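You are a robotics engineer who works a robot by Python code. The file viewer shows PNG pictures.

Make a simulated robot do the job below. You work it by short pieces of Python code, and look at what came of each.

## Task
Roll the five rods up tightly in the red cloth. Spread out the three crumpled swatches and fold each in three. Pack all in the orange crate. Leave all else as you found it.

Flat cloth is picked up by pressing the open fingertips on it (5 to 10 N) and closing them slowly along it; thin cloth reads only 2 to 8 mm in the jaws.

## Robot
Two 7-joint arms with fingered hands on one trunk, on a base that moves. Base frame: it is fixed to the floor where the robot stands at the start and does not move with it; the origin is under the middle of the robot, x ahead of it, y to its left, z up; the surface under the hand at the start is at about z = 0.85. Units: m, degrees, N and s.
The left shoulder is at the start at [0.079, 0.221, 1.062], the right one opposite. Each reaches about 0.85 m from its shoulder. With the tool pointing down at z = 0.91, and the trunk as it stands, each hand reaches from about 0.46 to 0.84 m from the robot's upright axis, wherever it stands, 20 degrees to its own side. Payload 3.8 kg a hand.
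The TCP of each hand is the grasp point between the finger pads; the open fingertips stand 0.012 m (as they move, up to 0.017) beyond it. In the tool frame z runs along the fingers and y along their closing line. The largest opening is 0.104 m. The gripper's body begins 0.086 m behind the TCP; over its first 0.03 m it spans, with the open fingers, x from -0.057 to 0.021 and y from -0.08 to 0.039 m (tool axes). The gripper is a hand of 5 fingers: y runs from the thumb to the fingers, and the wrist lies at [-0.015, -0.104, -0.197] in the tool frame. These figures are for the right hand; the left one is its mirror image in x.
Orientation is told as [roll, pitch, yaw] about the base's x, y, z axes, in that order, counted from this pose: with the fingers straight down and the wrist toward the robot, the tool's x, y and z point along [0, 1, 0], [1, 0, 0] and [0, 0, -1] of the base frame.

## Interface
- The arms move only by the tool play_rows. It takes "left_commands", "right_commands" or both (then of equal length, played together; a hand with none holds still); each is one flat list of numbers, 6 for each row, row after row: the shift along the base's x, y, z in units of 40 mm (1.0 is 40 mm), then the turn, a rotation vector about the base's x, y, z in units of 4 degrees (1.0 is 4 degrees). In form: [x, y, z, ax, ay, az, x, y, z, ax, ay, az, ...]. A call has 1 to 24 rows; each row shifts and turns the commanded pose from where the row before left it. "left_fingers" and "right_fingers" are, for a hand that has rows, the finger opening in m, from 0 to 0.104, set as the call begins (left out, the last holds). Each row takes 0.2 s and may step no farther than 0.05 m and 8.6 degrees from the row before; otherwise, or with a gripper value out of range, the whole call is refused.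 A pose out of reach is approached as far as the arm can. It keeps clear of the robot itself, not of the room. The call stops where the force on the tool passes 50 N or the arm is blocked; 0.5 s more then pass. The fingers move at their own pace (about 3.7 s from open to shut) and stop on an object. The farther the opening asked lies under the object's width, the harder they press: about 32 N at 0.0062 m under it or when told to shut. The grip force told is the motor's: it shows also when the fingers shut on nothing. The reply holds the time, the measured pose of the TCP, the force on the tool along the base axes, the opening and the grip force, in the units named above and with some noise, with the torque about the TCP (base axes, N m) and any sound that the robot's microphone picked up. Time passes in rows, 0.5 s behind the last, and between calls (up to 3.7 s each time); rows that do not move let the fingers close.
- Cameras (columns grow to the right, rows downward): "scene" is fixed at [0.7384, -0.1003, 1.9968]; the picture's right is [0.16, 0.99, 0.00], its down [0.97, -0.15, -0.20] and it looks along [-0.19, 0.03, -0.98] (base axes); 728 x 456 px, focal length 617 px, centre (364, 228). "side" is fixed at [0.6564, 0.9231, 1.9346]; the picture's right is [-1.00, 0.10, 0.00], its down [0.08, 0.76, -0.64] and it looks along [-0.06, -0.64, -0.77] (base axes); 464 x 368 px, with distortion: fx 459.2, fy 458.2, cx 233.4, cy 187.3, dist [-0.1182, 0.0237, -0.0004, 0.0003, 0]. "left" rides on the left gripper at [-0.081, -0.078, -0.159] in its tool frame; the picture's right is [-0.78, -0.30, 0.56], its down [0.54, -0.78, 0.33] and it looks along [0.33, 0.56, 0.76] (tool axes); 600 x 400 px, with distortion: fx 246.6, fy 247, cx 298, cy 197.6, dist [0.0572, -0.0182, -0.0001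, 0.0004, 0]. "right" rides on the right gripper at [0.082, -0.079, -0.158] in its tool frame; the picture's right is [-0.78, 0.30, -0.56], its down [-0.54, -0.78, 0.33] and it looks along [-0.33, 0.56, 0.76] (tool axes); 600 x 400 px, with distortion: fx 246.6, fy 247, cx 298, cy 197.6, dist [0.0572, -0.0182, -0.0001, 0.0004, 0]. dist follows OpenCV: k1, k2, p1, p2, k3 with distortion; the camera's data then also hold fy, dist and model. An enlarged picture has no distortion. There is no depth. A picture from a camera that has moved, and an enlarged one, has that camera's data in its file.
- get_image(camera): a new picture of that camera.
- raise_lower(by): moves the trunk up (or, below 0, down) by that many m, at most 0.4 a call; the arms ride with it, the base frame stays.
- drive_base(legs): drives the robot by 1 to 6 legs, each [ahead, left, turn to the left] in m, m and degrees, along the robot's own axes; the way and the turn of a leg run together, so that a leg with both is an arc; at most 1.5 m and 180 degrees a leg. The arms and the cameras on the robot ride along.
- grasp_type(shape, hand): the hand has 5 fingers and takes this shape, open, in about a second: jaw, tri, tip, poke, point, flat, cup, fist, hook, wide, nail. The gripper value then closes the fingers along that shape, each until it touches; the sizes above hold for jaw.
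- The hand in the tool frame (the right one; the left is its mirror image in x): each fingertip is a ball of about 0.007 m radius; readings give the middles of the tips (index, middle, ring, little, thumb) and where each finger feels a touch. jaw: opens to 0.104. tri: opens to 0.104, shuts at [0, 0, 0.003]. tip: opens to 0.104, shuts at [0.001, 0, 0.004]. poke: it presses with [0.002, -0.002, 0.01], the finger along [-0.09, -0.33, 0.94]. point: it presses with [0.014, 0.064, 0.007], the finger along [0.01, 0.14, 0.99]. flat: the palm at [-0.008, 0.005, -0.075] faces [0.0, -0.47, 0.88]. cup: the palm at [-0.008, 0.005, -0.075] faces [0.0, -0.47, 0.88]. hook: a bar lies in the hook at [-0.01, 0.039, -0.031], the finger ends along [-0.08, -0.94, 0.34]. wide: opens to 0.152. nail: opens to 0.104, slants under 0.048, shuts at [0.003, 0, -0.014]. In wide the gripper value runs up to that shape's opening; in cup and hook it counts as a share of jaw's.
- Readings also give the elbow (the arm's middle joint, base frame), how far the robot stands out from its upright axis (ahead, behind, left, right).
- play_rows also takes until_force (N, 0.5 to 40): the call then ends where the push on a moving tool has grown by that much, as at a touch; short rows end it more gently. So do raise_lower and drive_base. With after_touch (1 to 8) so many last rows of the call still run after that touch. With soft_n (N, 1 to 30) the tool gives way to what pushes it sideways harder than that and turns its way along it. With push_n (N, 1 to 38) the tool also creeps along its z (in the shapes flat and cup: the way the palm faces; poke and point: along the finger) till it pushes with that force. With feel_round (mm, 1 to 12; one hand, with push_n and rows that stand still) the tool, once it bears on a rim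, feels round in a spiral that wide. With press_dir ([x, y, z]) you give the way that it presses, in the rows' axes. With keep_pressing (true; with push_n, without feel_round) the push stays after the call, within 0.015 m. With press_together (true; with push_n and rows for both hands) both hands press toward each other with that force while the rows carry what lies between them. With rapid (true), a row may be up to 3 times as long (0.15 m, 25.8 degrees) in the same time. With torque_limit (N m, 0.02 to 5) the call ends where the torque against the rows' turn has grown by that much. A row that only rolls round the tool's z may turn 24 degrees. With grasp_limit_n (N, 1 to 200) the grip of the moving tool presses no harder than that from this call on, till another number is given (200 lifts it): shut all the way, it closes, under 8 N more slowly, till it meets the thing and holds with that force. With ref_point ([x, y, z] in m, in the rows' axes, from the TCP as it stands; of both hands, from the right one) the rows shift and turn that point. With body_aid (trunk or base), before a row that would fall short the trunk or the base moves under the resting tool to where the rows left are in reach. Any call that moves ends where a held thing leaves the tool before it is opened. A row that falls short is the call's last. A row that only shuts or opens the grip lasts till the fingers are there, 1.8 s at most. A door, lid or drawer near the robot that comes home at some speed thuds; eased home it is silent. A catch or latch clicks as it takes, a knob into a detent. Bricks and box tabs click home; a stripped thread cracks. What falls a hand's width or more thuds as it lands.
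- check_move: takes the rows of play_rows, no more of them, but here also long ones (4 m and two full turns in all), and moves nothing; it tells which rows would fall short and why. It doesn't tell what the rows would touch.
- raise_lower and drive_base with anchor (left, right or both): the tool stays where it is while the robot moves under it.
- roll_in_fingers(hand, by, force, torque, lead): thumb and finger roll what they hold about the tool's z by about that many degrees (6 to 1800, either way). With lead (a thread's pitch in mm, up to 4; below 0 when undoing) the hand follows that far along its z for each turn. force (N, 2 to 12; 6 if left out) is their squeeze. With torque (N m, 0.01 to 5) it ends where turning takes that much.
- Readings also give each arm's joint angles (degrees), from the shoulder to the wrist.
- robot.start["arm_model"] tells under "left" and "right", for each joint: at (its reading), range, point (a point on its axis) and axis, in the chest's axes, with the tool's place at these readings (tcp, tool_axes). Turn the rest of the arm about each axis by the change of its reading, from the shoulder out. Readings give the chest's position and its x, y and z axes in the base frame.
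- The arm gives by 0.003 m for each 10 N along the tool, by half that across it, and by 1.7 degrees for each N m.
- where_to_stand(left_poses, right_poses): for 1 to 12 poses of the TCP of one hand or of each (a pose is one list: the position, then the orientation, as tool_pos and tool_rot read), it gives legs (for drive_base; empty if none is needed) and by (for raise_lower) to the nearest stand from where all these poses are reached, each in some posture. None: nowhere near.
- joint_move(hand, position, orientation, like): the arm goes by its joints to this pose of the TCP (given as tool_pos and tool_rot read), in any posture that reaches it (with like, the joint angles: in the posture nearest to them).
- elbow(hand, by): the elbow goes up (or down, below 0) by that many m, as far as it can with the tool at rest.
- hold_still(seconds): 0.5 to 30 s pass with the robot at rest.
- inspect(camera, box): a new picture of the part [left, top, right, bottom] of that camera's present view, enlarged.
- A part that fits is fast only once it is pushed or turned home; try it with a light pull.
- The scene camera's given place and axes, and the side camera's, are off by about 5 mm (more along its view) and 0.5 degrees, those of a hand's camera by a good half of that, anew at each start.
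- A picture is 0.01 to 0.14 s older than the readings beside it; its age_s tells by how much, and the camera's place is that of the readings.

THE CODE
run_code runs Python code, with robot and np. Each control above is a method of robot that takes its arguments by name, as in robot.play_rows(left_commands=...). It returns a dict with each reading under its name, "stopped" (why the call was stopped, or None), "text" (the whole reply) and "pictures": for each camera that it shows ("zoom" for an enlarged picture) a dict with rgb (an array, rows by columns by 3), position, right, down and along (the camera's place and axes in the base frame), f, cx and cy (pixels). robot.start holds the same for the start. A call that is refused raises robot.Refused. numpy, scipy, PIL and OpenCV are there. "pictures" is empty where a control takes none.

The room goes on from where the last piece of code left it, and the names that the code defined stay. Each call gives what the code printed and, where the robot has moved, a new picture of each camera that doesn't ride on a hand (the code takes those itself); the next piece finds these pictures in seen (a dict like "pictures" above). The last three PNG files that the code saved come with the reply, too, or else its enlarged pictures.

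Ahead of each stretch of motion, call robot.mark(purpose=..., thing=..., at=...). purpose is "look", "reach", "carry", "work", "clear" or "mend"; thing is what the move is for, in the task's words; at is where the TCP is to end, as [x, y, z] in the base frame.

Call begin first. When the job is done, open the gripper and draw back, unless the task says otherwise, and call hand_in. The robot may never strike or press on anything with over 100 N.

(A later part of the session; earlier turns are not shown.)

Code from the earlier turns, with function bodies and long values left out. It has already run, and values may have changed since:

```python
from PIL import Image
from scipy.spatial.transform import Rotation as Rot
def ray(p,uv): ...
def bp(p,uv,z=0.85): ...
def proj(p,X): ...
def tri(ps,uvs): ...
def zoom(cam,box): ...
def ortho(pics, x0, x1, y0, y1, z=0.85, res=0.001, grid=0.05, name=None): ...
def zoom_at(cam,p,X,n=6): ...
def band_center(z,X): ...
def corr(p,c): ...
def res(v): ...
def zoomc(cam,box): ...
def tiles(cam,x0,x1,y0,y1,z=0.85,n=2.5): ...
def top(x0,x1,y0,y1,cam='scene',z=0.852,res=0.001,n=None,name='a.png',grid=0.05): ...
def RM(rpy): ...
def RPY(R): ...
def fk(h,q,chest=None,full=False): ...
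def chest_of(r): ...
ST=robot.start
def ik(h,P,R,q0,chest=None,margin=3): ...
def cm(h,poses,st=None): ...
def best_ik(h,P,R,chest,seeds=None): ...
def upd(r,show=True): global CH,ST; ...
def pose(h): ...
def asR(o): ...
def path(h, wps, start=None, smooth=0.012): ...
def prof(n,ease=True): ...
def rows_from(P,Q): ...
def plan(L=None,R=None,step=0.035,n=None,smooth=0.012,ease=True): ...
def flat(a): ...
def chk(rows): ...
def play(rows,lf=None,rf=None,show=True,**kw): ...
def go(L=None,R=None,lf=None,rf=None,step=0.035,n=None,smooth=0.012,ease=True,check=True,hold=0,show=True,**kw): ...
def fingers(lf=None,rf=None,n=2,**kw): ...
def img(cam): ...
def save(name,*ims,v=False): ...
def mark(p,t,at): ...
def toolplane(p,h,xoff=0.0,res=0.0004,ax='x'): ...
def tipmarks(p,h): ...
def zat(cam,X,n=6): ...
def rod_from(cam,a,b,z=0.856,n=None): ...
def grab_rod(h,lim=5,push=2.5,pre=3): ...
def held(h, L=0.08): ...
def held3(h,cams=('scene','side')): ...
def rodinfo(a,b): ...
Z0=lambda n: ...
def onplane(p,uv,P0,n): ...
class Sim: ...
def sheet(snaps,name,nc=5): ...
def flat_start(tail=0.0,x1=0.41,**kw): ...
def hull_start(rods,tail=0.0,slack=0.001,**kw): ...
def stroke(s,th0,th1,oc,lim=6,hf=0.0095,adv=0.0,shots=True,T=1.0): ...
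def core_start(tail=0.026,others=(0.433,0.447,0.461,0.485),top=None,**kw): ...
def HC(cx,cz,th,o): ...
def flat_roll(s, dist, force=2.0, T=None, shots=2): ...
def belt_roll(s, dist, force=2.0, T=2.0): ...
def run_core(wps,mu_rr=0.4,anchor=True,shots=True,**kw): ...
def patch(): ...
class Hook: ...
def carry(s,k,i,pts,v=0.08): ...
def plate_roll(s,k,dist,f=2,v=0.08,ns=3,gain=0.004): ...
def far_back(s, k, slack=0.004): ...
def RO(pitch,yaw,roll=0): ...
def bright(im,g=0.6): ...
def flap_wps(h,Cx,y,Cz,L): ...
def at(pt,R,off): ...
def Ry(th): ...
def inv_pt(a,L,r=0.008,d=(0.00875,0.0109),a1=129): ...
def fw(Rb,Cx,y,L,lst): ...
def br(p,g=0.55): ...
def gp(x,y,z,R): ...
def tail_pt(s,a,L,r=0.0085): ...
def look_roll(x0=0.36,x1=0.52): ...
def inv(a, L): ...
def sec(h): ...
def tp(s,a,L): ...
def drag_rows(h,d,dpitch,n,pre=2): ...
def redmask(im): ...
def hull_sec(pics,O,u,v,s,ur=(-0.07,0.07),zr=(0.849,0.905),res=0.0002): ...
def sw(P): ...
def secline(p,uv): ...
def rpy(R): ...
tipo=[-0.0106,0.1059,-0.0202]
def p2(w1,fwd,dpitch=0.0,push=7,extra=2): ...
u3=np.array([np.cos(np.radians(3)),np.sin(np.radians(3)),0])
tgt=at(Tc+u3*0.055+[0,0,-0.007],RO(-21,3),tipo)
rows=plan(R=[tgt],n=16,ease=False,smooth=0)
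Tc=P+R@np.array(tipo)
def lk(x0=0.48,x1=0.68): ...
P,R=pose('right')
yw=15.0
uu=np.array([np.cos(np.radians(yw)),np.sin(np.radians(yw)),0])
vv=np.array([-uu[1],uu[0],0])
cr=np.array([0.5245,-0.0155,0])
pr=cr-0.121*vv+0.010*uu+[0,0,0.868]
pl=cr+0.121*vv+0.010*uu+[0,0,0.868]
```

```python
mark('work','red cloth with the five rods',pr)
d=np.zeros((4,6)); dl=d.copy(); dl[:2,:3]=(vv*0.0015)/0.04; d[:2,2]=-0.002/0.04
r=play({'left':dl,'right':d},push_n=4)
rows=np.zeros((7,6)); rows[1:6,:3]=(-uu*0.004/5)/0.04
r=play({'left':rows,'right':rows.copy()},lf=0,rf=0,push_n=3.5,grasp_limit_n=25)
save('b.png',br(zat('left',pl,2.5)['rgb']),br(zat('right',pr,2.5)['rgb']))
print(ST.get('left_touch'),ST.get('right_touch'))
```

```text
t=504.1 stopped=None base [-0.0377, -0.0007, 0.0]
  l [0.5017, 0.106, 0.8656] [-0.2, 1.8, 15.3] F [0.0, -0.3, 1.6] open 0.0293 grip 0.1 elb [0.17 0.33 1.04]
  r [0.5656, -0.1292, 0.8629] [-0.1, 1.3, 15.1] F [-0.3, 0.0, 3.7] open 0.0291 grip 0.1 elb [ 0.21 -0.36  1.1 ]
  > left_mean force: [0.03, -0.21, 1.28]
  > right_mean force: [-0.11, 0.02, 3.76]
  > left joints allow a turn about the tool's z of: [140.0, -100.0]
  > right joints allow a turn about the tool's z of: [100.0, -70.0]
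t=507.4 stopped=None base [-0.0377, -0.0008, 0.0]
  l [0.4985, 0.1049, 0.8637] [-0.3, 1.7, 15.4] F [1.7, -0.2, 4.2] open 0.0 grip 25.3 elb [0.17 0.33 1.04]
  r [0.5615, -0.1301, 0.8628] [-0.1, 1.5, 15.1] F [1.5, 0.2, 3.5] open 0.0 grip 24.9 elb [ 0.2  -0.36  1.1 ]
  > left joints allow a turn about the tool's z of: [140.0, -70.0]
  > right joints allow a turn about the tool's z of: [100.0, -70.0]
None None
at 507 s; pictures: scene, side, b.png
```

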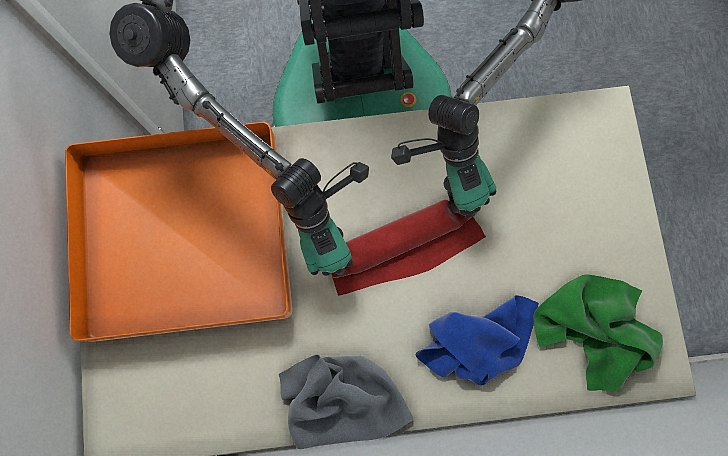

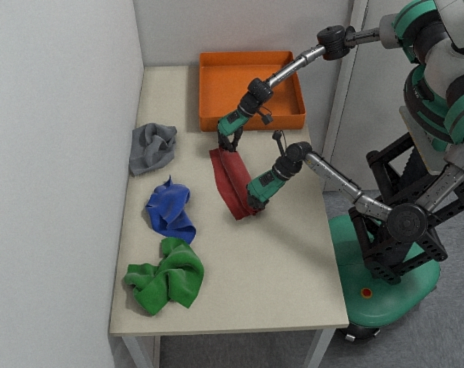

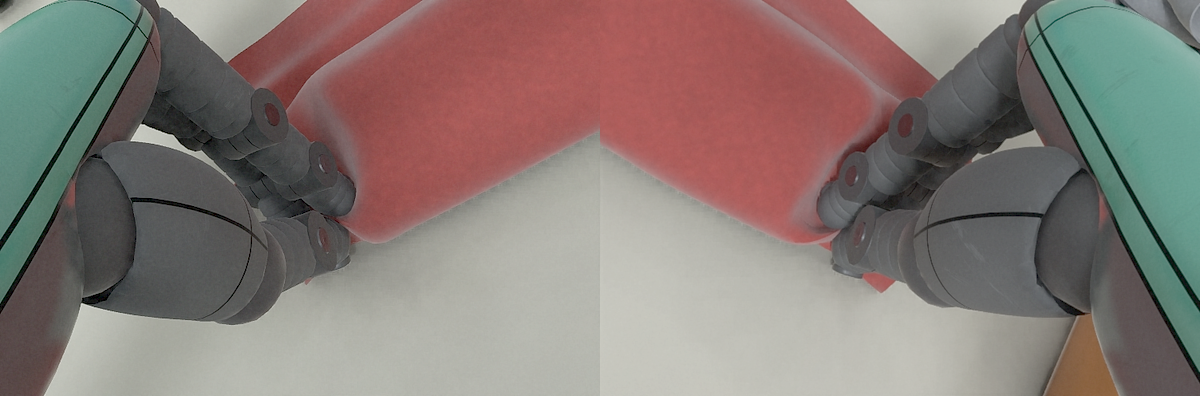

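```python
PL,RL=pose('left'); PR,RR=pose('right')
mark('work','red cloth with the five rods',PR+[0,0,0.025])
r=go(L=[(PL+[0,0,0.025]+uu*0.004,None)],R=[(PR+[0,0,0.025]+uu*0.004,None)],n=5,hold=2)
PL,RL=pose('left'); PR,RR=pose('right')
save('b.png',br(zat('left',PL,2.5)['rgb']),br(zat('right',PR,2.5)['rgb']))
```

```text
t=509.1 stopped=None base [-0.0377, -0.0007, 0.0]
  l [0.5023, 0.1063, 0.8874] [-0.2, 1.9, 15.3] F [0.2, -0.4, -0.2] open 0.0 grip 24.3 elb [0.18 0.33 1.04]
  r [0.5653, -0.1302, 0.8855] [-0.2, 1.7, 15.0] F [0.3, -0.5, -1.1] open 0.0 grip 25.3 elb [ 0.21 -0.36  1.11]
  > left_mean force: [0.26, -0.31, -0.39]
  > right_mean force: [0.37, -0.46, -1.07]
  > left joints allow a turn about the tool's z of: [140.0, -60.0]
  > right joints allow a turn about the tool's z of: [100.0, -70.0]
at 511 s; pictures: scene, side, b.png
```

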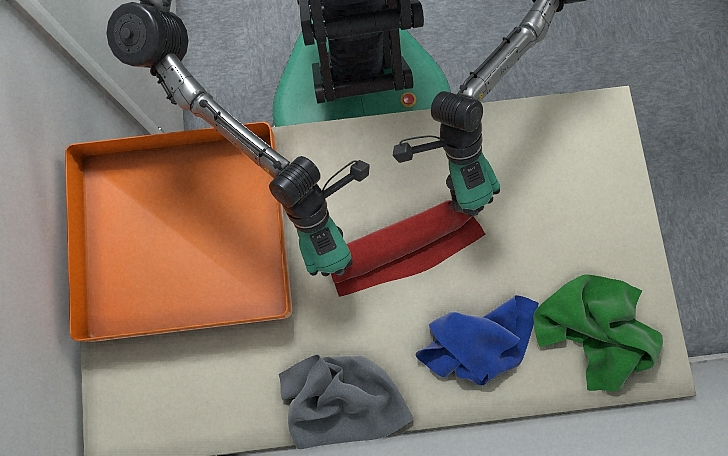

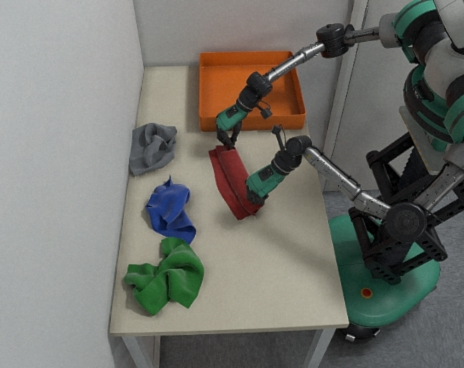

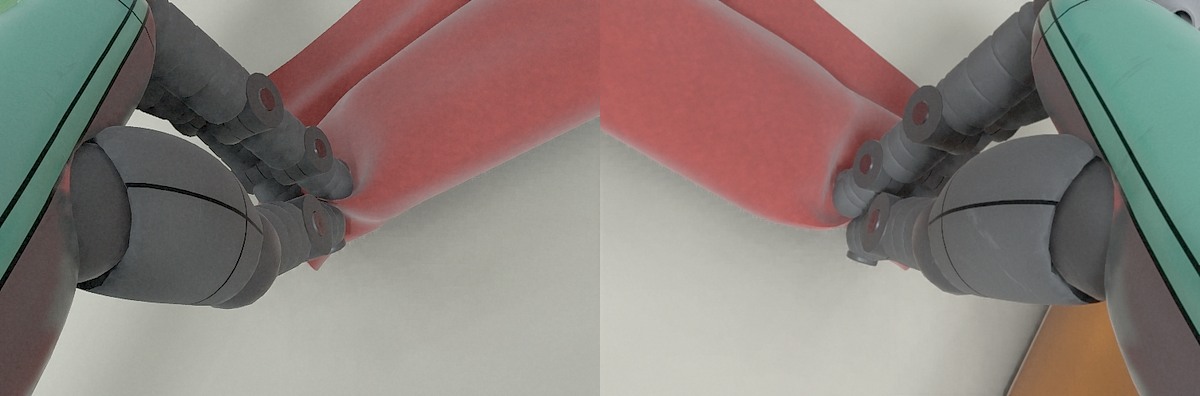

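```python
def two(c,yaw,half,pitch=2,roll=0):
    v=np.array([-np.sin(np.radians(yaw)),np.cos(np.radians(yaw)),0]); c=np.array(c,float)
    return (c+half*v,RO(pitch,yaw,-roll)),(c-half*v,RO(pitch,yaw,roll))
def go2(ws,**kw):
    return go(L=[w[0] for w in ws],R=[w[1] for w in ws],**kw)
half=np.linalg.norm((PL-PR)[:2])/2; print(half)
ws=[two([0.505,-0.012,0.890],5,half),two([0.522,-0.011,0.904],3,half,5),two([0.540,-0.010,0.909],3,half,8)]
mark('work','red cloth with the five rods',ws[-1][1][0])
r=go2(ws,n=12,hold=2)
PL,RL=pose('left'); PR,RR=pose('right')
save('b.png',br(img('left')['rgb']),br(img('right')['rgb']))
save('c.png',br(zat('side',[0.54,0.02,0.87],3.5)['rgb']),br(zat('scene',[0.54,-0.01,0.87],3)['rgb']))
```

```text
0.12237365933892802
t=514.7 stopped=None base [-0.0377, -0.0007, 0.0]
  l [0.5334, 0.1112, 0.9082] [0.2, 8.0, 3.0] F [0.2, -0.5, -0.7] open 0.0 grip 25.3 elb [0.2  0.32 1.07]
  r [0.5461, -0.1321, 0.9089] [0.0, 8.1, 3.2] F [-0.1, -0.1, -1.1] open 0.0 grip 24.4 elb [ 0.21 -0.36  1.11]
  > left_mean force: [0.39, -0.45, -0.78]
  > right_mean force: [0.25, -0.05, -1.27]
  > left joints allow a turn about the tool's z of: [100.0, -90.0]
  > right joints allow a turn about the tool's z of: [90.0, -80.0]
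at 517 s; pictures: scene, side, b.png, c.png
```

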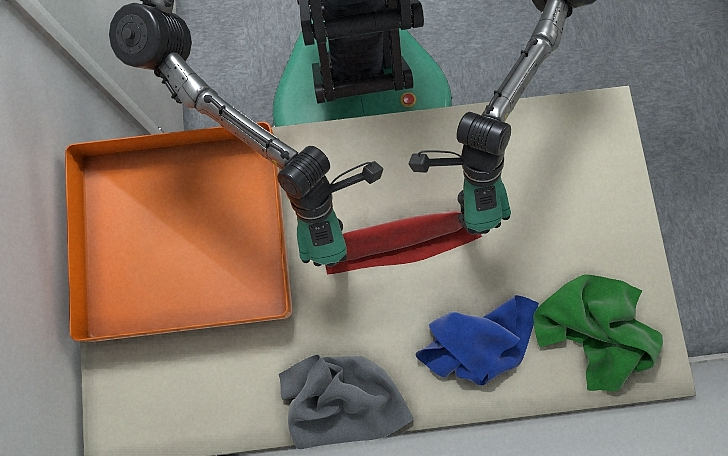

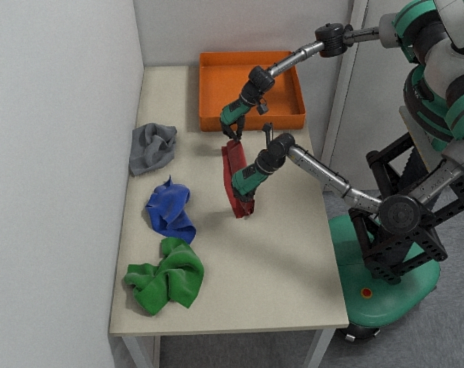

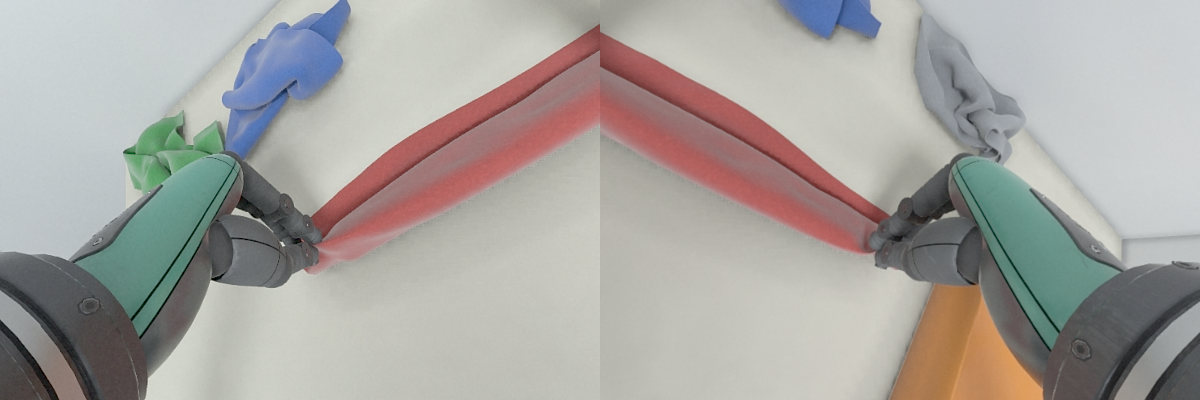

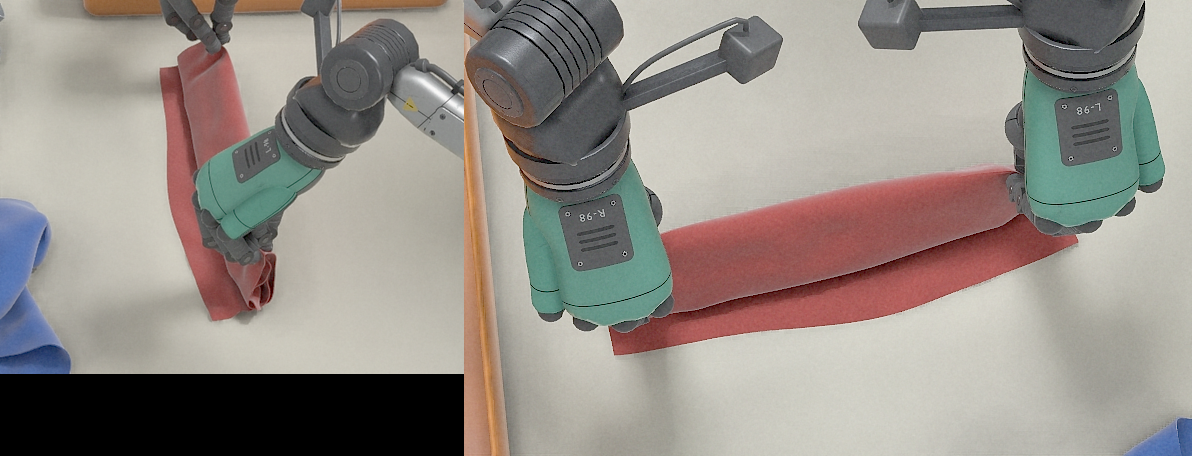

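```python
print(pose('left')[0],pose('right')[0],ST['clock'])
top(0.46,0.66,-0.19,0.17,cam='scene',z=0.856,res=0.0004,name='t0.png',grid=0.01)
Image.fromarray(br(np.array(Image.open('t0.png')),0.7)).save('t0.png')
save('c.png',br(zat('side',[0.54,0.12,0.87],6)['rgb']),br(zat('side',[0.55,-0.11,0.87],6)['rgb']))
```

```text
[0.5334 0.1112 0.9082] [ 0.5461 -0.1321  0.9089] 514.7
at 524 s; pictures: t0.png, c.png
```

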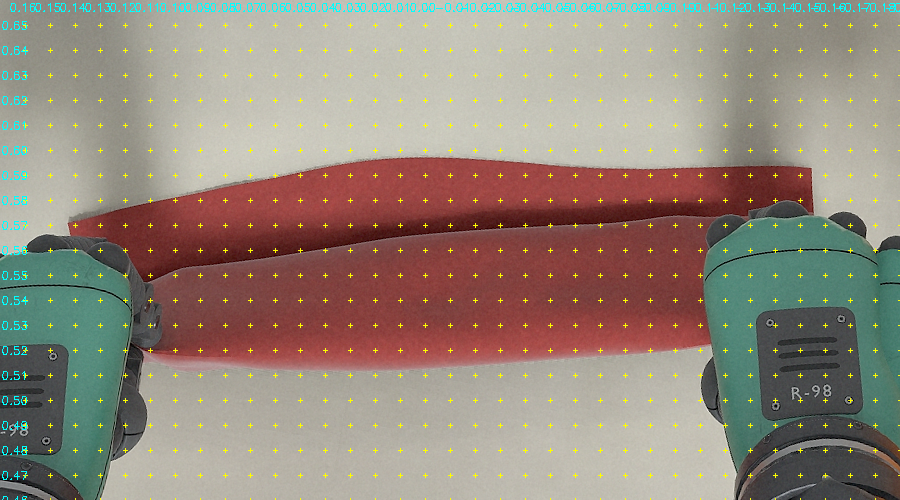

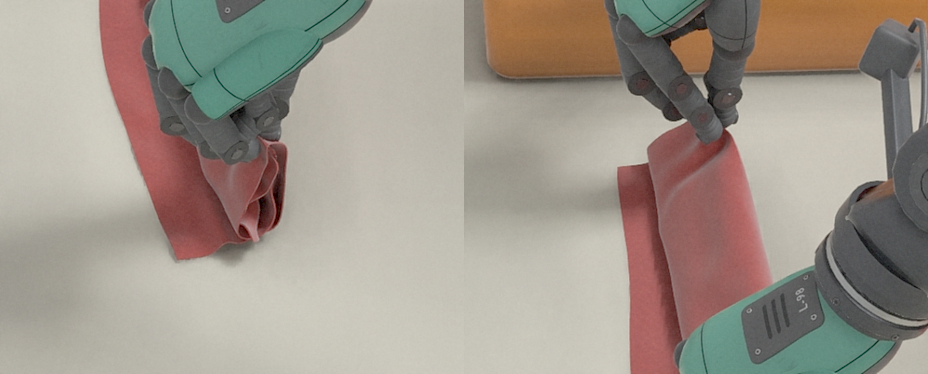

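```python
ws=[two([0.556,-0.010,0.901],3,half,12),two([0.585,-0.008,0.890],3,half,17),two([0.612,-0.007,0.875],3,half,20)]
rows=plan(L=[w[0] for w in ws],R=[w[1] for w in ws],n=12)
t=chk(rows); print(t)
if 'fall short' not in t:
    mark('work','red cloth with the five rods',ws[-1][1][0])
    r=play(rows)
    top(0.48,0.68,-0.19,0.17,cam='scene',z=0.856,res=0.0004,name='t0.png',grid=0.01)
    Image.fromarray(br(np.array(Image.open('t0.png')),0.7)).save('t0.png')
    save('c.png',br(zat('side',[0.58,0.12,0.87],6)['rgb']),br(zat('side',[0.59,-0.11,0.87],6)['rgb']))
    save('b.png',br(img('left')['rgb']),br(img('right')['rgb']))
```

```text
every row is in reach
t=531.8 stopped=None base [-0.0377, -0.0008, 0.0]
  l [0.6049, 0.116, 0.8752] [0.0, 19.9, 3.0] F [-0.2, -2.0, 1.3] open 0.0 grip 24.8 elb [0.26 0.22 1.13]
  r [0.6159, -0.1286, 0.8745] [0.0, 20.0, 3.0] F [1.4, 0.9, -0.2] open 0.0 grip 25.7 elb [ 0.27 -0.19  1.17]
  > left joints allow a turn about the tool's z of: [20.0, -20.0]
  > right joints allow a turn about the tool's z of: [0.0, 0.0]
at 533 s; pictures: scene, side, t0.png, c.png, b.png
```

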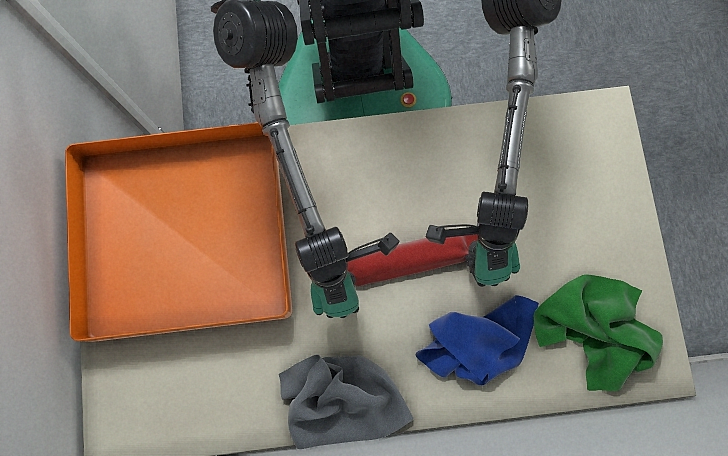

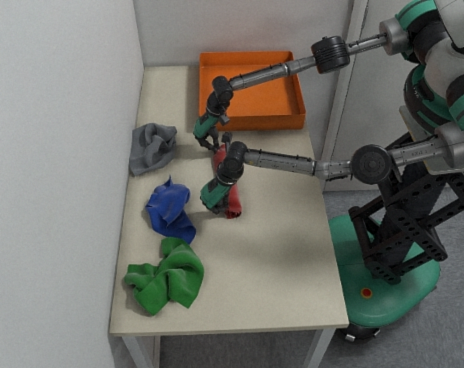

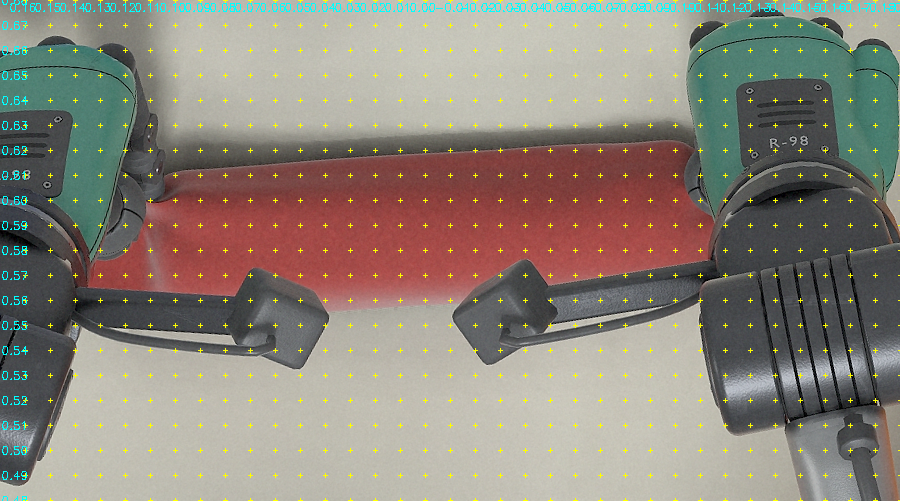

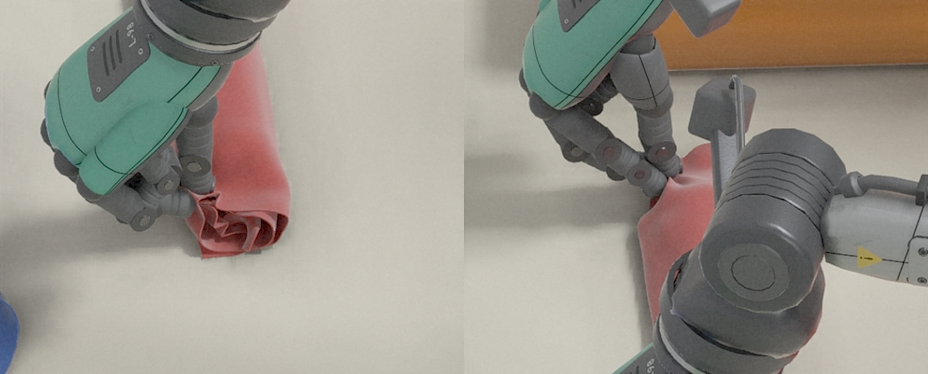

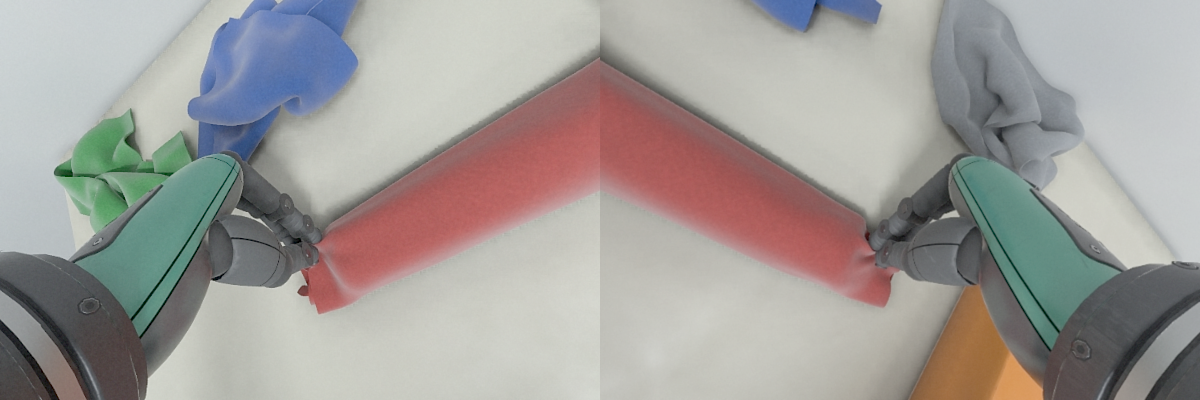

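```python
PL,RL=pose('left'); PR,RR=pose('right')
ws=[two([0.612,-0.007,0.885],3,half,16),two([0.603,-0.007,0.908],3,half,8),two([0.588,-0.008,0.915],3,half,1)]
rows=plan(L=[w[0] for w in ws],R=[w[1] for w in ws],n=11)
print(chk(rows))
mark('clear','red cloth with the five rods',ws[-1][1][0])
rows={h:np.vstack([np.zeros((3,6)),v]) for h,v in rows.items()}
r=play(rows,lf=0.078,rf=0.078)
top(0.48,0.68,-0.19,0.17,cam='scene',z=0.86,res=0.0004,name='t0.png',grid=0.01)
Image.fromarray(br(np.array(Image.open('t0.png')),0.7)).save('t0.png')
save('c.png',br(zat('side',[0.58,0.12,0.87],6)['rgb']),br(zat('side',[0.59,-0.11,0.87],6)['rgb']))
save('b.png',br(img('left')['rgb']),br(img('right')['rgb']))
```

```text
every row is in reach
t=537.1 stopped=None base [-0.0377, -0.0007, 0.0]
  l [0.5818, 0.1144, 0.9145] [0.1, 1.1, 3.0] F [0.0, 0.1, 0.0] open 0.0757 grip 0.1 elb [0.21 0.31 1.08]
  r [0.5969, -0.1304, 0.9156] [0.1, 1.0, 2.9] F [0.4, -0.5, -0.4] open 0.08 grip 0.1 elb [ 0.21 -0.31  1.08]
  > left joints allow a turn about the tool's z of: [80.0, -70.0]
  > right joints allow a turn about the tool's z of: [80.0, -70.0]
at 537 s; pictures: scene, side, t0.png, c.png, b.png
```

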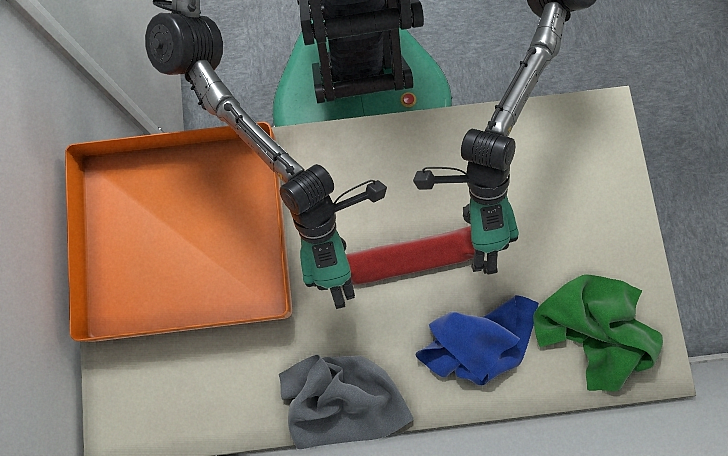

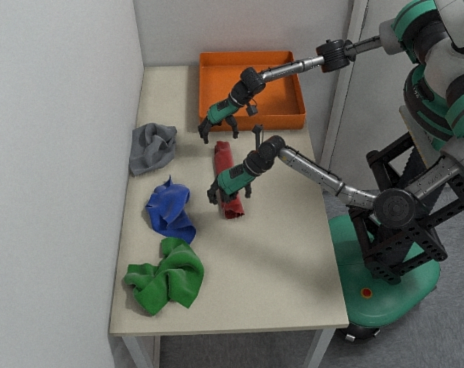

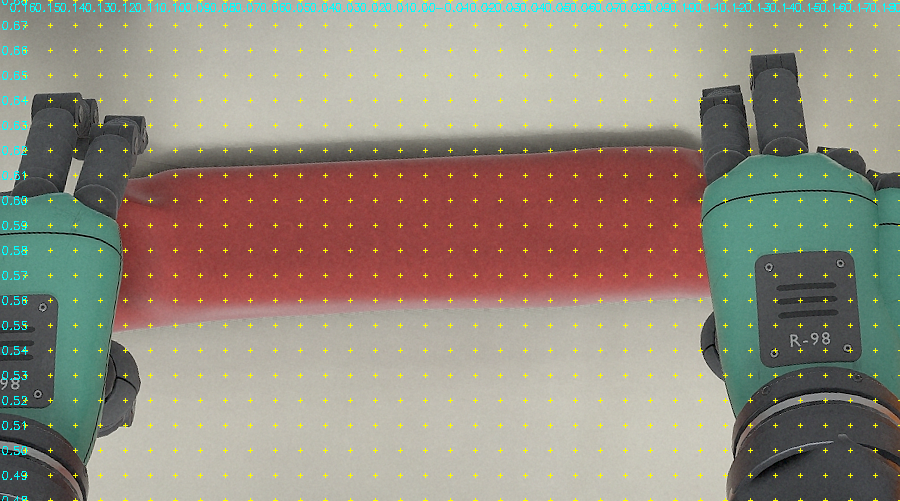

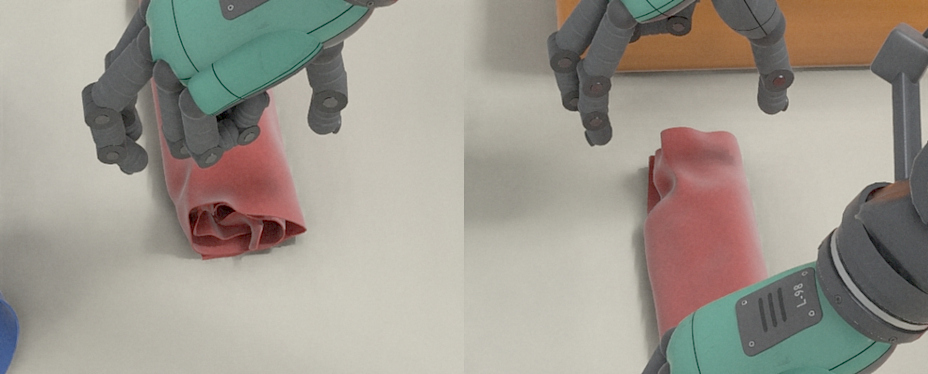

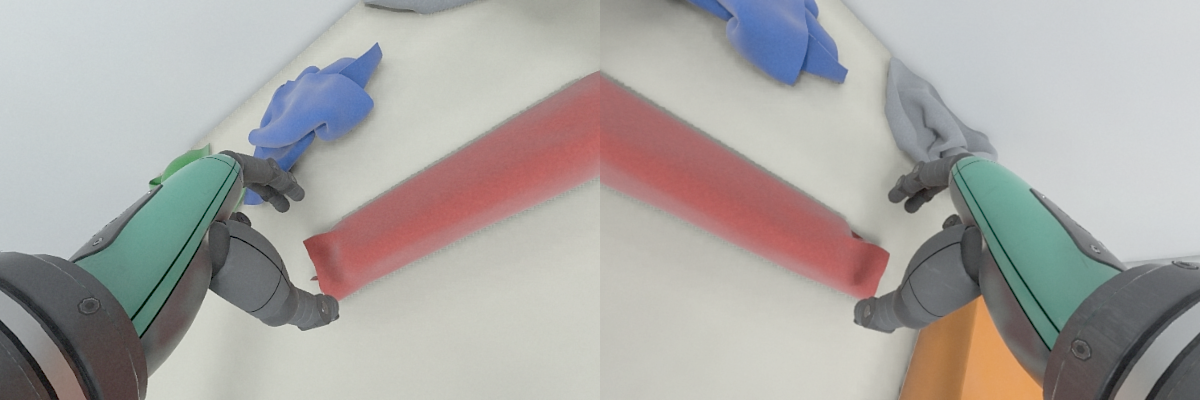

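```python
def P6(w): return [float(x) for x in np.r_[w[0],rpy(w[1])]]
for nm,lst in {'P2 near':[two([0.475,-0.30,0.865],-92,0.12),two([0.475,-0.40,0.865],-92,0.12),two([0.475,-0.35,0.99],-92,0.12)],
               'P2 far':[two([0.475,-0.30,0.865],-92,0.12),two([0.472,-0.51,0.865],-92,0.12),two([0.475,-0.45,0.99],-92,0.12)],
               'P1':[two([0.37,-0.402,0.865],-2,0.12),two([0.57,-0.41,0.865],-2,0.12),two([0.5,-0.41,0.99],-2,0.12)],
               'P1 near':[two([0.37,-0.402,0.865],-2,0.12),two([0.48,-0.41,0.865],-2,0.12),two([0.45,-0.41,0.99],-2,0.12)]}.items():
    r=robot.where_to_stand(left_poses=[P6(w[0]) for w in lst],right_poses=[P6(w[1]) for w in lst])
    print(nm,r['text'])
am=robot.start['arm_model']; print(am)
print(ST['text'])
```

```text
P2 near legs: [[0.15, -0.225, 0.0], [0.0, 0.0, -15.0]]
by: -0.1
P2 far legs: [[0.15, -0.225, 0.0], [0.0, 0.0, -30.0]]
by: -0.1
P1 legs: [[0.15, -0.15, 0.0]]
by: 0.0
P1 near legs: [[0.075, -0.15, 0.0]]
by: 0.0
{'left': {'at': [95.7, 65.58, -50.43, 125.25, 74.51, -97.62, 52.47], 'range': [[-66.0, 170.0], [-23.0, 147.0], [-147.0, 147.0], [2.0, 144.0], [-164.0, 164.0], [-115.0, 115.0], [-172.0, 172.0]], 'point': [[0.0396, 0.1521, 0.0002], [0.0396, 0.2211, 0.0002], [0.0757, 0.3009, 0.0038], [0.1785, 0.4776, 0.0331], [0.2288, 0.4116, 0.1039], [0.2915, 0.2364, 0.2268], [0.334, 0.2364, 0.1919]], 'axis': [[0.0, -1.0, 0.0], [-0.0997, 0.0, 0.995], [-0.4114, -0.9105, -0.0412], [0.654, -0.2634, -0.7092], [-0.281, 0.7858, -0.551], [-0.5023, -0.6096, -0.6133], [-0.7733, -0.0007, 0.634]], 'slides': [False, False, False, False, False, False, False], 'tcp': [0.4395, 0.2215, 0.0597], 'tool_axes': [[-0.0009, 1.0, 0.0], [0.9718, 0.0009, 0.236], [0.236, 0.0003, -0.9718]]}, 'right': {'at': [100.76, 69.65, -68.15, 119.6, 70.11, -82.38, 48.51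], 'range': [[-66.0, 170.0], [-23.0, 147.0], [-147.0, 147.0], [2.0, 144.0], [-164.0, 164.0], [-115.0, 115.0], [-172.0, 172.0]], 'point': [[0.0396, -0.1521, 0.0002], [0.0396, -0.2211, 0.0002], [0.0696, -0.3032, 0.0059], [0.1626, -0.4853, 0.0348], [0.2368, -0.4267, 0.0891], [0.3515, -0.2608, 0.1844], [0.3944, -0.2609, 0.15]], 'axis': [[0.0, -1.0, 0.0], [0.187, 0.0, -0.9824], [0.3416, -0.9376, 0.065], [-0.5164, -0.1294, 0.8465], [0.514, 0.7438, 0.4273], [0.4684, -0.6607, 0.5866], [0.7804, -0.0019, -0.6253]], 'slides': [False, False, False, False, False, False, False], 'tcp': [0.5014, -0.2463, 0.019], 'tool_axes': [[0.0, 1.0, -0.003], [0.969, 0.0008, 0.2469], [0.2469, -0.0029, -0.969]]}}
clock: 537.1
left_tool_pos: [0.5818, 0.1144, 0.9145]
left_tool_rot: [0.1, 1.1, 3.0]
left_force: [0.0, 0.1, 0.0]
left_torque: [-0.01, -0.01, 0.0]
left_opening: 0.0757
left_grasp_force: 0.1
left_shape: tri
left_fingertips: [[-0.0088, 0.0467, 0.0041], [0.0092, 0.0463, 0.0044], [0.025, -0.0073, -0.056], [0.0367, -0.0077, -0.0625], [-0.0007, -0.0469, 0.003]]
left_joint angles: [54.9, 22.6, -51.7, 77.5, 26.4, -72.9, 43.8]
left_elbow: [0.2132, 0.3122, 1.0779]
right_tool_pos: [0.5969, -0.1304, 0.9156]
right_tool_rot: [0.1, 1.0, 2.9]
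right_force: [0.4, -0.5, -0.4]
right_torque: [0.08, 0.02, 0.03]
right_opening: 0.08
right_grasp_force: 0.1
right_shape: tri
right_fingertips: [[0.0088, 0.0466, 0.0033], [-0.0098, 0.0457, 0.0036], [-0.0248, -0.0064, -0.0551], [-0.0363, -0.0091, -0.0617], [-0.0006, -0.0465, 0.0028]]
right_joint angles: [54.4, 22.7, -47.5, 73.9, 29.7, -69.0, 32.7]
right_elbow: [0.2131, -0.313, 1.0781]
left joints allow a turn about the tool's z of: [80.0, -70.0]
right joints allow a turn about the tool's z of: [80.0, -70.0]
trunk travel left (down, up): [-0.31, 0.146]
robot x, y, heading: [-0.0377, -0.0007, 0.0]
stands out: [0.71, 0.35, 0.39, 0.39]
chest position: [-0.056, -0.0004, 1.2391]
chest axes: [[0.9983, 0.0015, -0.058], [-0.0014, 1.0, 0.0002], [0.058, -0.0001, 0.9983]]
at 537 s; pictures: scene, side
```

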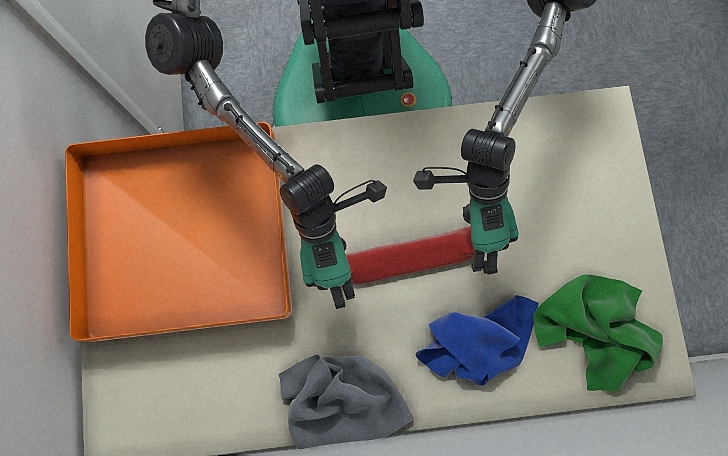

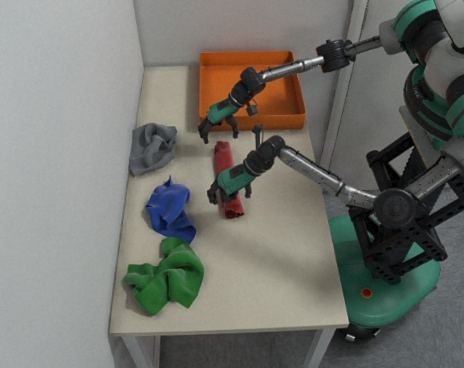

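```python
from scipy.optimize import least_squares
def fk(h,q):
    m=am[h]; T=np.eye(3); t=np.zeros(3); pts=[]
    for i in range(7):
        p=np.array(m['point'][i]); a=np.array(m['axis'][i]); a=a/np.linalg.norm(a)
        pts.append(T@p+t)
        Ri=Rot.from_rotvec(a*np.radians(q[i]-m['at'][i])).as_matrix()
        t=T@(p-Ri@p)+t; T=T@Ri
    return T@np.array(m['tcp'])+t, T@np.array(m['tool_axes']).T, np.array(pts)
def chest_now():
    return np.array(ST['chest position']),np.array(ST['chest axes']).T
cp,cR=chest_now()
for h in ('left','right'):
    p,Rm,pts=fk(h,ST[h+'_joint angles']); print(cp+cR@p,pose(h)[0],np.round(cp+cR@pts[3],3),ST[h+'_elbow'],np.round(rpy(cR@Rm),1))
def chest_at(b,dz=0):
    cp,cR=chest_now(); b0=ST['robot x, y, heading']
    Rz=Rot.from_euler('z',b[2]-b0[2],degrees=True).as_matrix()
    return np.array([b[0],b[1],dz])+Rz@(cp-np.array([b0[0],b0[1],0])),Rz@cR
def ik(h,w,ch,q0,wc=0.02):
    cp,cR=ch; rg=np.array(am[h]['range']); mid=rg.mean(1); hw=(rg[:,1]-rg[:,0])/2
    def f(q):
        p,Rm,_=fk(h,q)
        return np.r_[(cp+cR@p-w[0])*1000,np.degrees(Rot.from_matrix(cR@Rm@w[1].T).as_rotvec())*3,wc*(q-q0),2*((q-mid)/hw)**4]
    s=least_squares(f,np.clip(q0,rg[:,0]+3,rg[:,1]-3),bounds=(rg[:,0]+2,rg[:,1]-2))
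    p,Rm,pts=fk(h,s.x); e=f(s.x)
    return s.x,np.linalg.norm(e[:3]),np.linalg.norm(e[3:6])/3,cp+cR@pts[3]
def ev(b,dz,lst):
    ch=chest_at(b,dz)
    for k,h in enumerate(('left','right')):
        q=np.array(ST[h+'_joint angles'],float)
        for w in lst:
            q,ep,er,el=ik(h,w[k],ch,q); print('  ',h[0],np.round(w[k][0],2),'err %.0f mm %.1f'%(ep,er),np.round(q).astype(int),'elb',np.round(el,2))
lst=[two([0.475,-0.35,0.99],-92,0.12),two([0.475,-0.30,0.865],-92,0.12),two([0.475,-0.41,0.865],-92,0.12),two([0.472,-0.51,0.865],-92,0.12)]
for b,dz in [((0.08,0,-45),0),((0.08,-0.08,-55),0),((0.10,-0.05,-55),-0.05)]:
    print(b,dz); ev(b,dz,lst)
lst=[two([0.45,-0.405,0.99],-2,0.12),two([0.37,-0.402,0.865],-2,0.12),two([0.47,-0.405,0.865],-2,0.12),two([0.57,-0.41,0.865],-2,0.12)]
for b,dz in [((0.08,0,-30),0),((0.05,-0.05,-30),0)]:
    print(b,dz); ev(b,dz,lst)
```

```text
[0.5816 0.1134 0.9156] [0.5818 0.1144 0.9145] [0.213 0.312 1.078] [0.2132, 0.3122, 1.0779] [-0.   1.1  2.9]
[ 0.5966 -0.1301  0.9164] [ 0.5969 -0.1304  0.9156] [ 0.213 -0.314  1.078] [0.2131, -0.313, 1.0781] [0.1 1.  3. ]
(0.08, 0, -45) 0
   l [ 0.59 -0.35  0.99] err 0 mm 0.0 [ 62  25 -44  71  63 -73 -19] elb [0.5  0.04 1.11]
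   l [ 0.59 -0.3   0.86] err 0 mm 0.0 [ 48  31 -45  74  63 -61 -24] elb [0.49 0.1  1.07]
   l [ 0.59 -0.41  0.86] err 0 mm 0.0 [ 65   8 -49  35  65 -55 -35] elb [ 0.45 -0.03  1.11]
   l [ 0.59 -0.51  0.86] err 32 mm 10.1 [ 73  -8 -54  11  71 -38 -41] elb [ 0.4  -0.1   1.15]
   r [ 0.36 -0.35  0.99] err 0 mm 0.0 [  92   24  -96  108   60 -107  129] elb [ 0.07 -0.43  1.23]
   r [ 0.36 -0.3   0.86] err 0 mm 0.0 [  84   14 -109  101   54  -98  141] elb [ 0.11 -0.4   1.18]
   r [ 0.36 -0.41  0.86] err 0 mm 0.0 [  84   25 -107   96   49  -90  127] elb [ 0.06 -0.43  1.18]
   r [ 0.35 -0.51  0.86] err 0 mm 0.0 [  81   31 -102   85   47  -82  112] elb [ 0.03 -0.44  1.18]
(0.08, -0.08, -55) 0
   l [ 0.59 -0.35  0.99] err 0 mm 0.0 [ 43  56 -33  99  72 -71 -11] elb [0.54 0.06 1.12]
   l [ 0.59 -0.3   0.86] err 0 mm 0.0 [ 26  62 -35  99  72 -52 -17] elb [0.52 0.11 1.11]
   l [ 0.59 -0.41  0.86] err 0 mm 0.0 [ 44  42 -43  79  64 -58 -18] elb [ 0.52 -0.    1.07]
   l [ 0.59 -0.51  0.86] err 0 mm 0.0 [ 58  22 -47  51  62 -56 -25] elb [ 0.49 -0.11  1.09]
   r [ 0.36 -0.35  0.99] err 0 mm 0.0 [  96    3  -99  103   66 -106  135] elb [ 0.09 -0.45  1.25]
   r [ 0.36 -0.3   0.86] err 0 mm 0.0 [  83   -7 -111   94   57 -100  144] elb [ 0.12 -0.42  1.18]
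   r [ 0.36 -0.41  0.86] err 0 mm 0.0 [  85    6 -110   93   53  -92  132] elb [ 0.08 -0.46  1.18]
   r [ 0.35 -0.51  0.86] err 0 mm 0.0 [  83   14 -106   85   49  -86  118] elb [ 0.04 -0.48  1.18]
(0.1, -0.05, -55) -0.05
   l [ 0.59 -0.35  0.99] err 0 mm 0.0 [ 53  51 -37  98  71 -77  -5] elb [0.57 0.05 1.08]
   l [ 0.59 -0.3   0.86] err 0 mm 0.0 [ 35  61 -39 103  71 -58  -9] elb [0.55 0.12 1.06]
   l [ 0.59 -0.41  0.86] err 0 mm 0.0 [ 51  40 -47  81  64 -62 -11] elb [0.54 0.   1.04]
   l [ 0.59 -0.51  0.86] err 0 mm 0.0 [ 65  20 -51  51  63 -59 -19] elb [ 0.51 -0.11  1.07]
   r [ 0.36 -0.35  0.99] err 0 mm 0.0 [ 105    9  -99  107   74 -104  132] elb [ 0.08 -0.44  1.24]
   r [ 0.36 -0.3   0.86] err 0 mm 0.0 [  96   -1 -112  104   67  -97  145] elb [ 0.13 -0.41  1.19]
   r [ 0.36 -0.41  0.86] err 0 mm 0.0 [  96   11 -113  100   61  -90  131] elb [ 0.07 -0.45  1.19]
   r [ 0.35 -0.51  0.86] err 0 mm 0.0 [  93   20 -109   91   56  -85  116] elb [ 0.04 -0.47  1.17]
(0.08, 0, -30) 0
   l [ 0.45 -0.29  0.99] err 0 mm 0.0 [  82    7  -86   92   46 -104  107] elb [0.46 0.05 1.18]
   l [ 0.37 -0.28  0.86] err 0 mm 0.0 [  75    0 -102   90   42  -98  123] elb [0.43 0.02 1.14]
   l [ 0.47 -0.29  0.86] err 0 mm 0.0 [  78    6 -101   82   43  -88  112] elb [0.45 0.04 1.15]
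   l [ 0.57 -0.29  0.86] err 0 mm 0.0 [ 77   7 -96  66  42 -78  97] elb [0.45 0.05 1.15]
   r [ 0.45 -0.52  0.99] err 0 mm 0.0 [ 51  47 -35  86  64 -72  -7] elb [ 0.04 -0.46  1.11]
   r [ 0.37 -0.52  0.86] err 0 mm 0.0 [ 28  58 -34  94  66 -52  -9] elb [-0.05 -0.46  1.1 ]
   r [ 0.47 -0.52  0.86] err 0 mm 0.0 [ 46  40 -41  73  61 -57 -13] elb [ 0.05 -0.44  1.08]
   r [ 0.57 -0.53  0.86] err 0 mm 0.0 [ 65  17 -44  32  61 -52 -28] elb [ 0.18 -0.39  1.12]
(0.05, -0.05, -30) 0
   l [ 0.45 -0.29  0.99] err 0 mm 0.0 [  81   19  -85  102   45 -104  105] elb [0.45 0.05 1.18]
   l [ 0.37 -0.28  0.86] err 0 mm 0.0 [  76   11 -103  101   40  -97  123] elb [0.43 0.02 1.14]
   l [ 0.47 -0.29  0.86] err 0 mm 0.0 [  78   17 -101   91   41  -87  111] elb [0.45 0.04 1.16]
   l [ 0.57 -0.29  0.86] err 0 mm 0.0 [ 77  17 -96  74  41 -77  96] elb [0.45 0.04 1.15]
   r [ 0.45 -0.52  0.99] err 0 mm 0.0 [ 53  42 -40  89  59 -72   1] elb [ 0.03 -0.5   1.11]
   r [ 0.37 -0.52  0.86] err 0 mm 0.0 [ 33  55 -41  98  58 -54   1] elb [-0.06 -0.5   1.09]
   r [ 0.47 -0.52  0.86] err 0 mm 0.0 [ 48  36 -46  75  55 -57  -4] elb [ 0.04 -0.48  1.07]
   r [ 0.57 -0.53  0.86] err 0 mm 0.0 [ 65  13 -48  34  58 -51 -20] elb [ 0.17 -0.42  1.12]
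at 537 s; pictures: none, as the robot has not moved
```

```python
pl_=img('left'); pr_=img('right')
ortho([pl_],0.52,0.66,0.04,0.18,z=0.862,res=0.0003,grid=0.01,name='t0.png')
ortho([pr_],0.52,0.66,-0.19,-0.05,z=0.862,res=0.0003,grid=0.01,name='t1.png')
top(0.52,0.66,0.04,0.18,cam='side',z=0.855,res=0.0003,name='t2.png',grid=0.01)
save('b.png',*[br(np.array(Image.open(n)),0.7) for n in ('t2.png','t0.png','t1.png')])
top(0.26,0.70,-0.66,-0.18,z=0.92,res=0.0007,name='a.png',grid=0.02)
```

```text
at 537 s; pictures: t2.png, b.png, a.png
```

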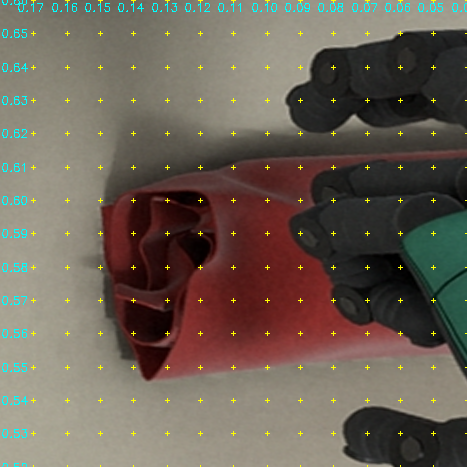

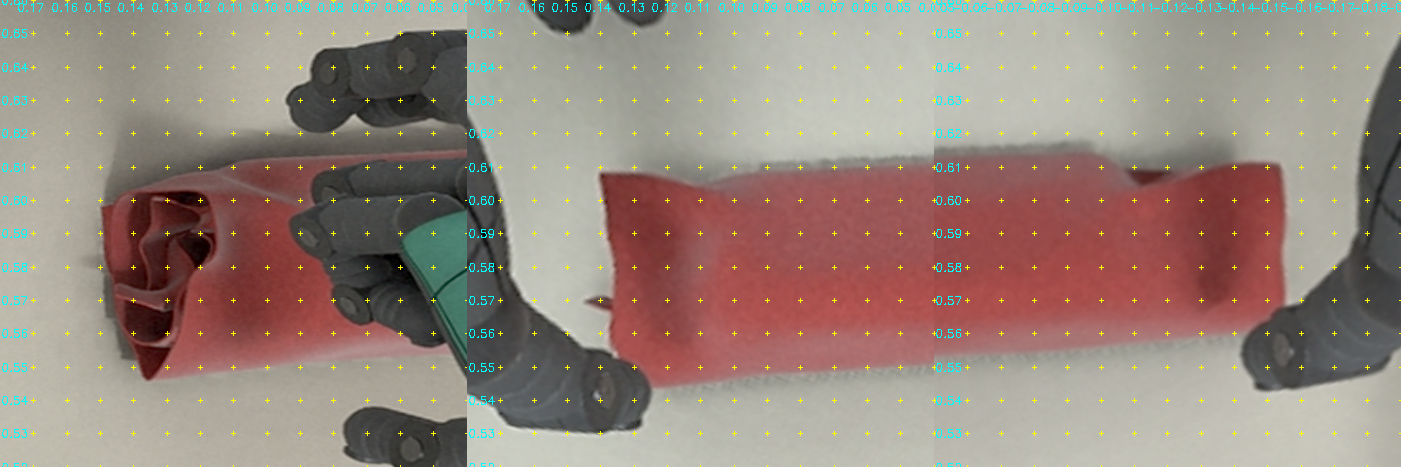

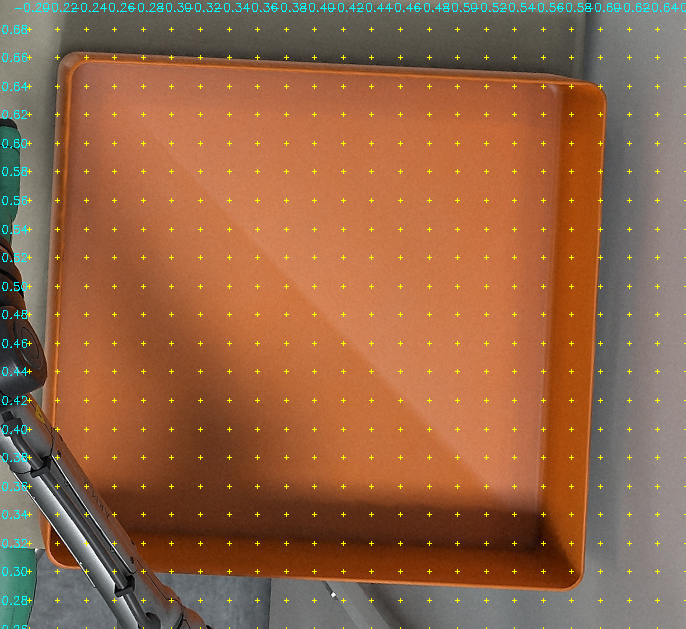

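```python
pl=np.array([0.578,0.126,0.863]); pr=np.array([0.590,-0.131,0.863])
mark('reach','red cloth with the five rods',pr)
r=go(L=[(pl,RO(1,3))],R=[(pr,RO(1,3))],n=6,show=False)
rows=np.zeros((16,6)); rl=rows.copy(); rr=rows.copy()
rl[5:14,1]=-0.006/9/0.04; rr[5:14,1]=0.006/9/0.04
r=play({'left':rl,'right':rr},lf=0,rf=0,push_n=2,grasp_limit_n=25)
PL,RL=pose('left'); PR,RR=pose('right')
save('b.png',br(zat('left',PL,2)['rgb']),br(zat('right',PR,2)['rgb']))
save('c.png',br(zat('side',[0.58,0.12,0.87],6)['rgb']),br(zat('side',[0.59,-0.11,0.87],6)['rgb']))
```

```text
t=545.7 stopped=None base [-0.0377, -0.0007, 0.0]
  l [0.5777, 0.12, 0.8608] [0.1, 1.1, 3.0] F [0.3, 2.1, 1.6] open 0.0 grip 24.9 elb [0.2  0.31 1.06]
  r [0.5899, -0.1252, 0.862] [0.0, 1.1, 3.0] F [0.1, -2.5, 2.0] open 0.0 grip 24.9 elb [ 0.2  -0.31  1.06]
  > left_mean force: [0.29, 1.88, 1.81]
  > right_mean force: [0.06, -2.41, 1.88]
  > left joints allow a turn about the tool's z of: [80.0, -70.0]
  > right joints allow a turn about the tool's z of: [70.0, -70.0]
at 546 s; pictures: scene, side, b.png, c.png
```

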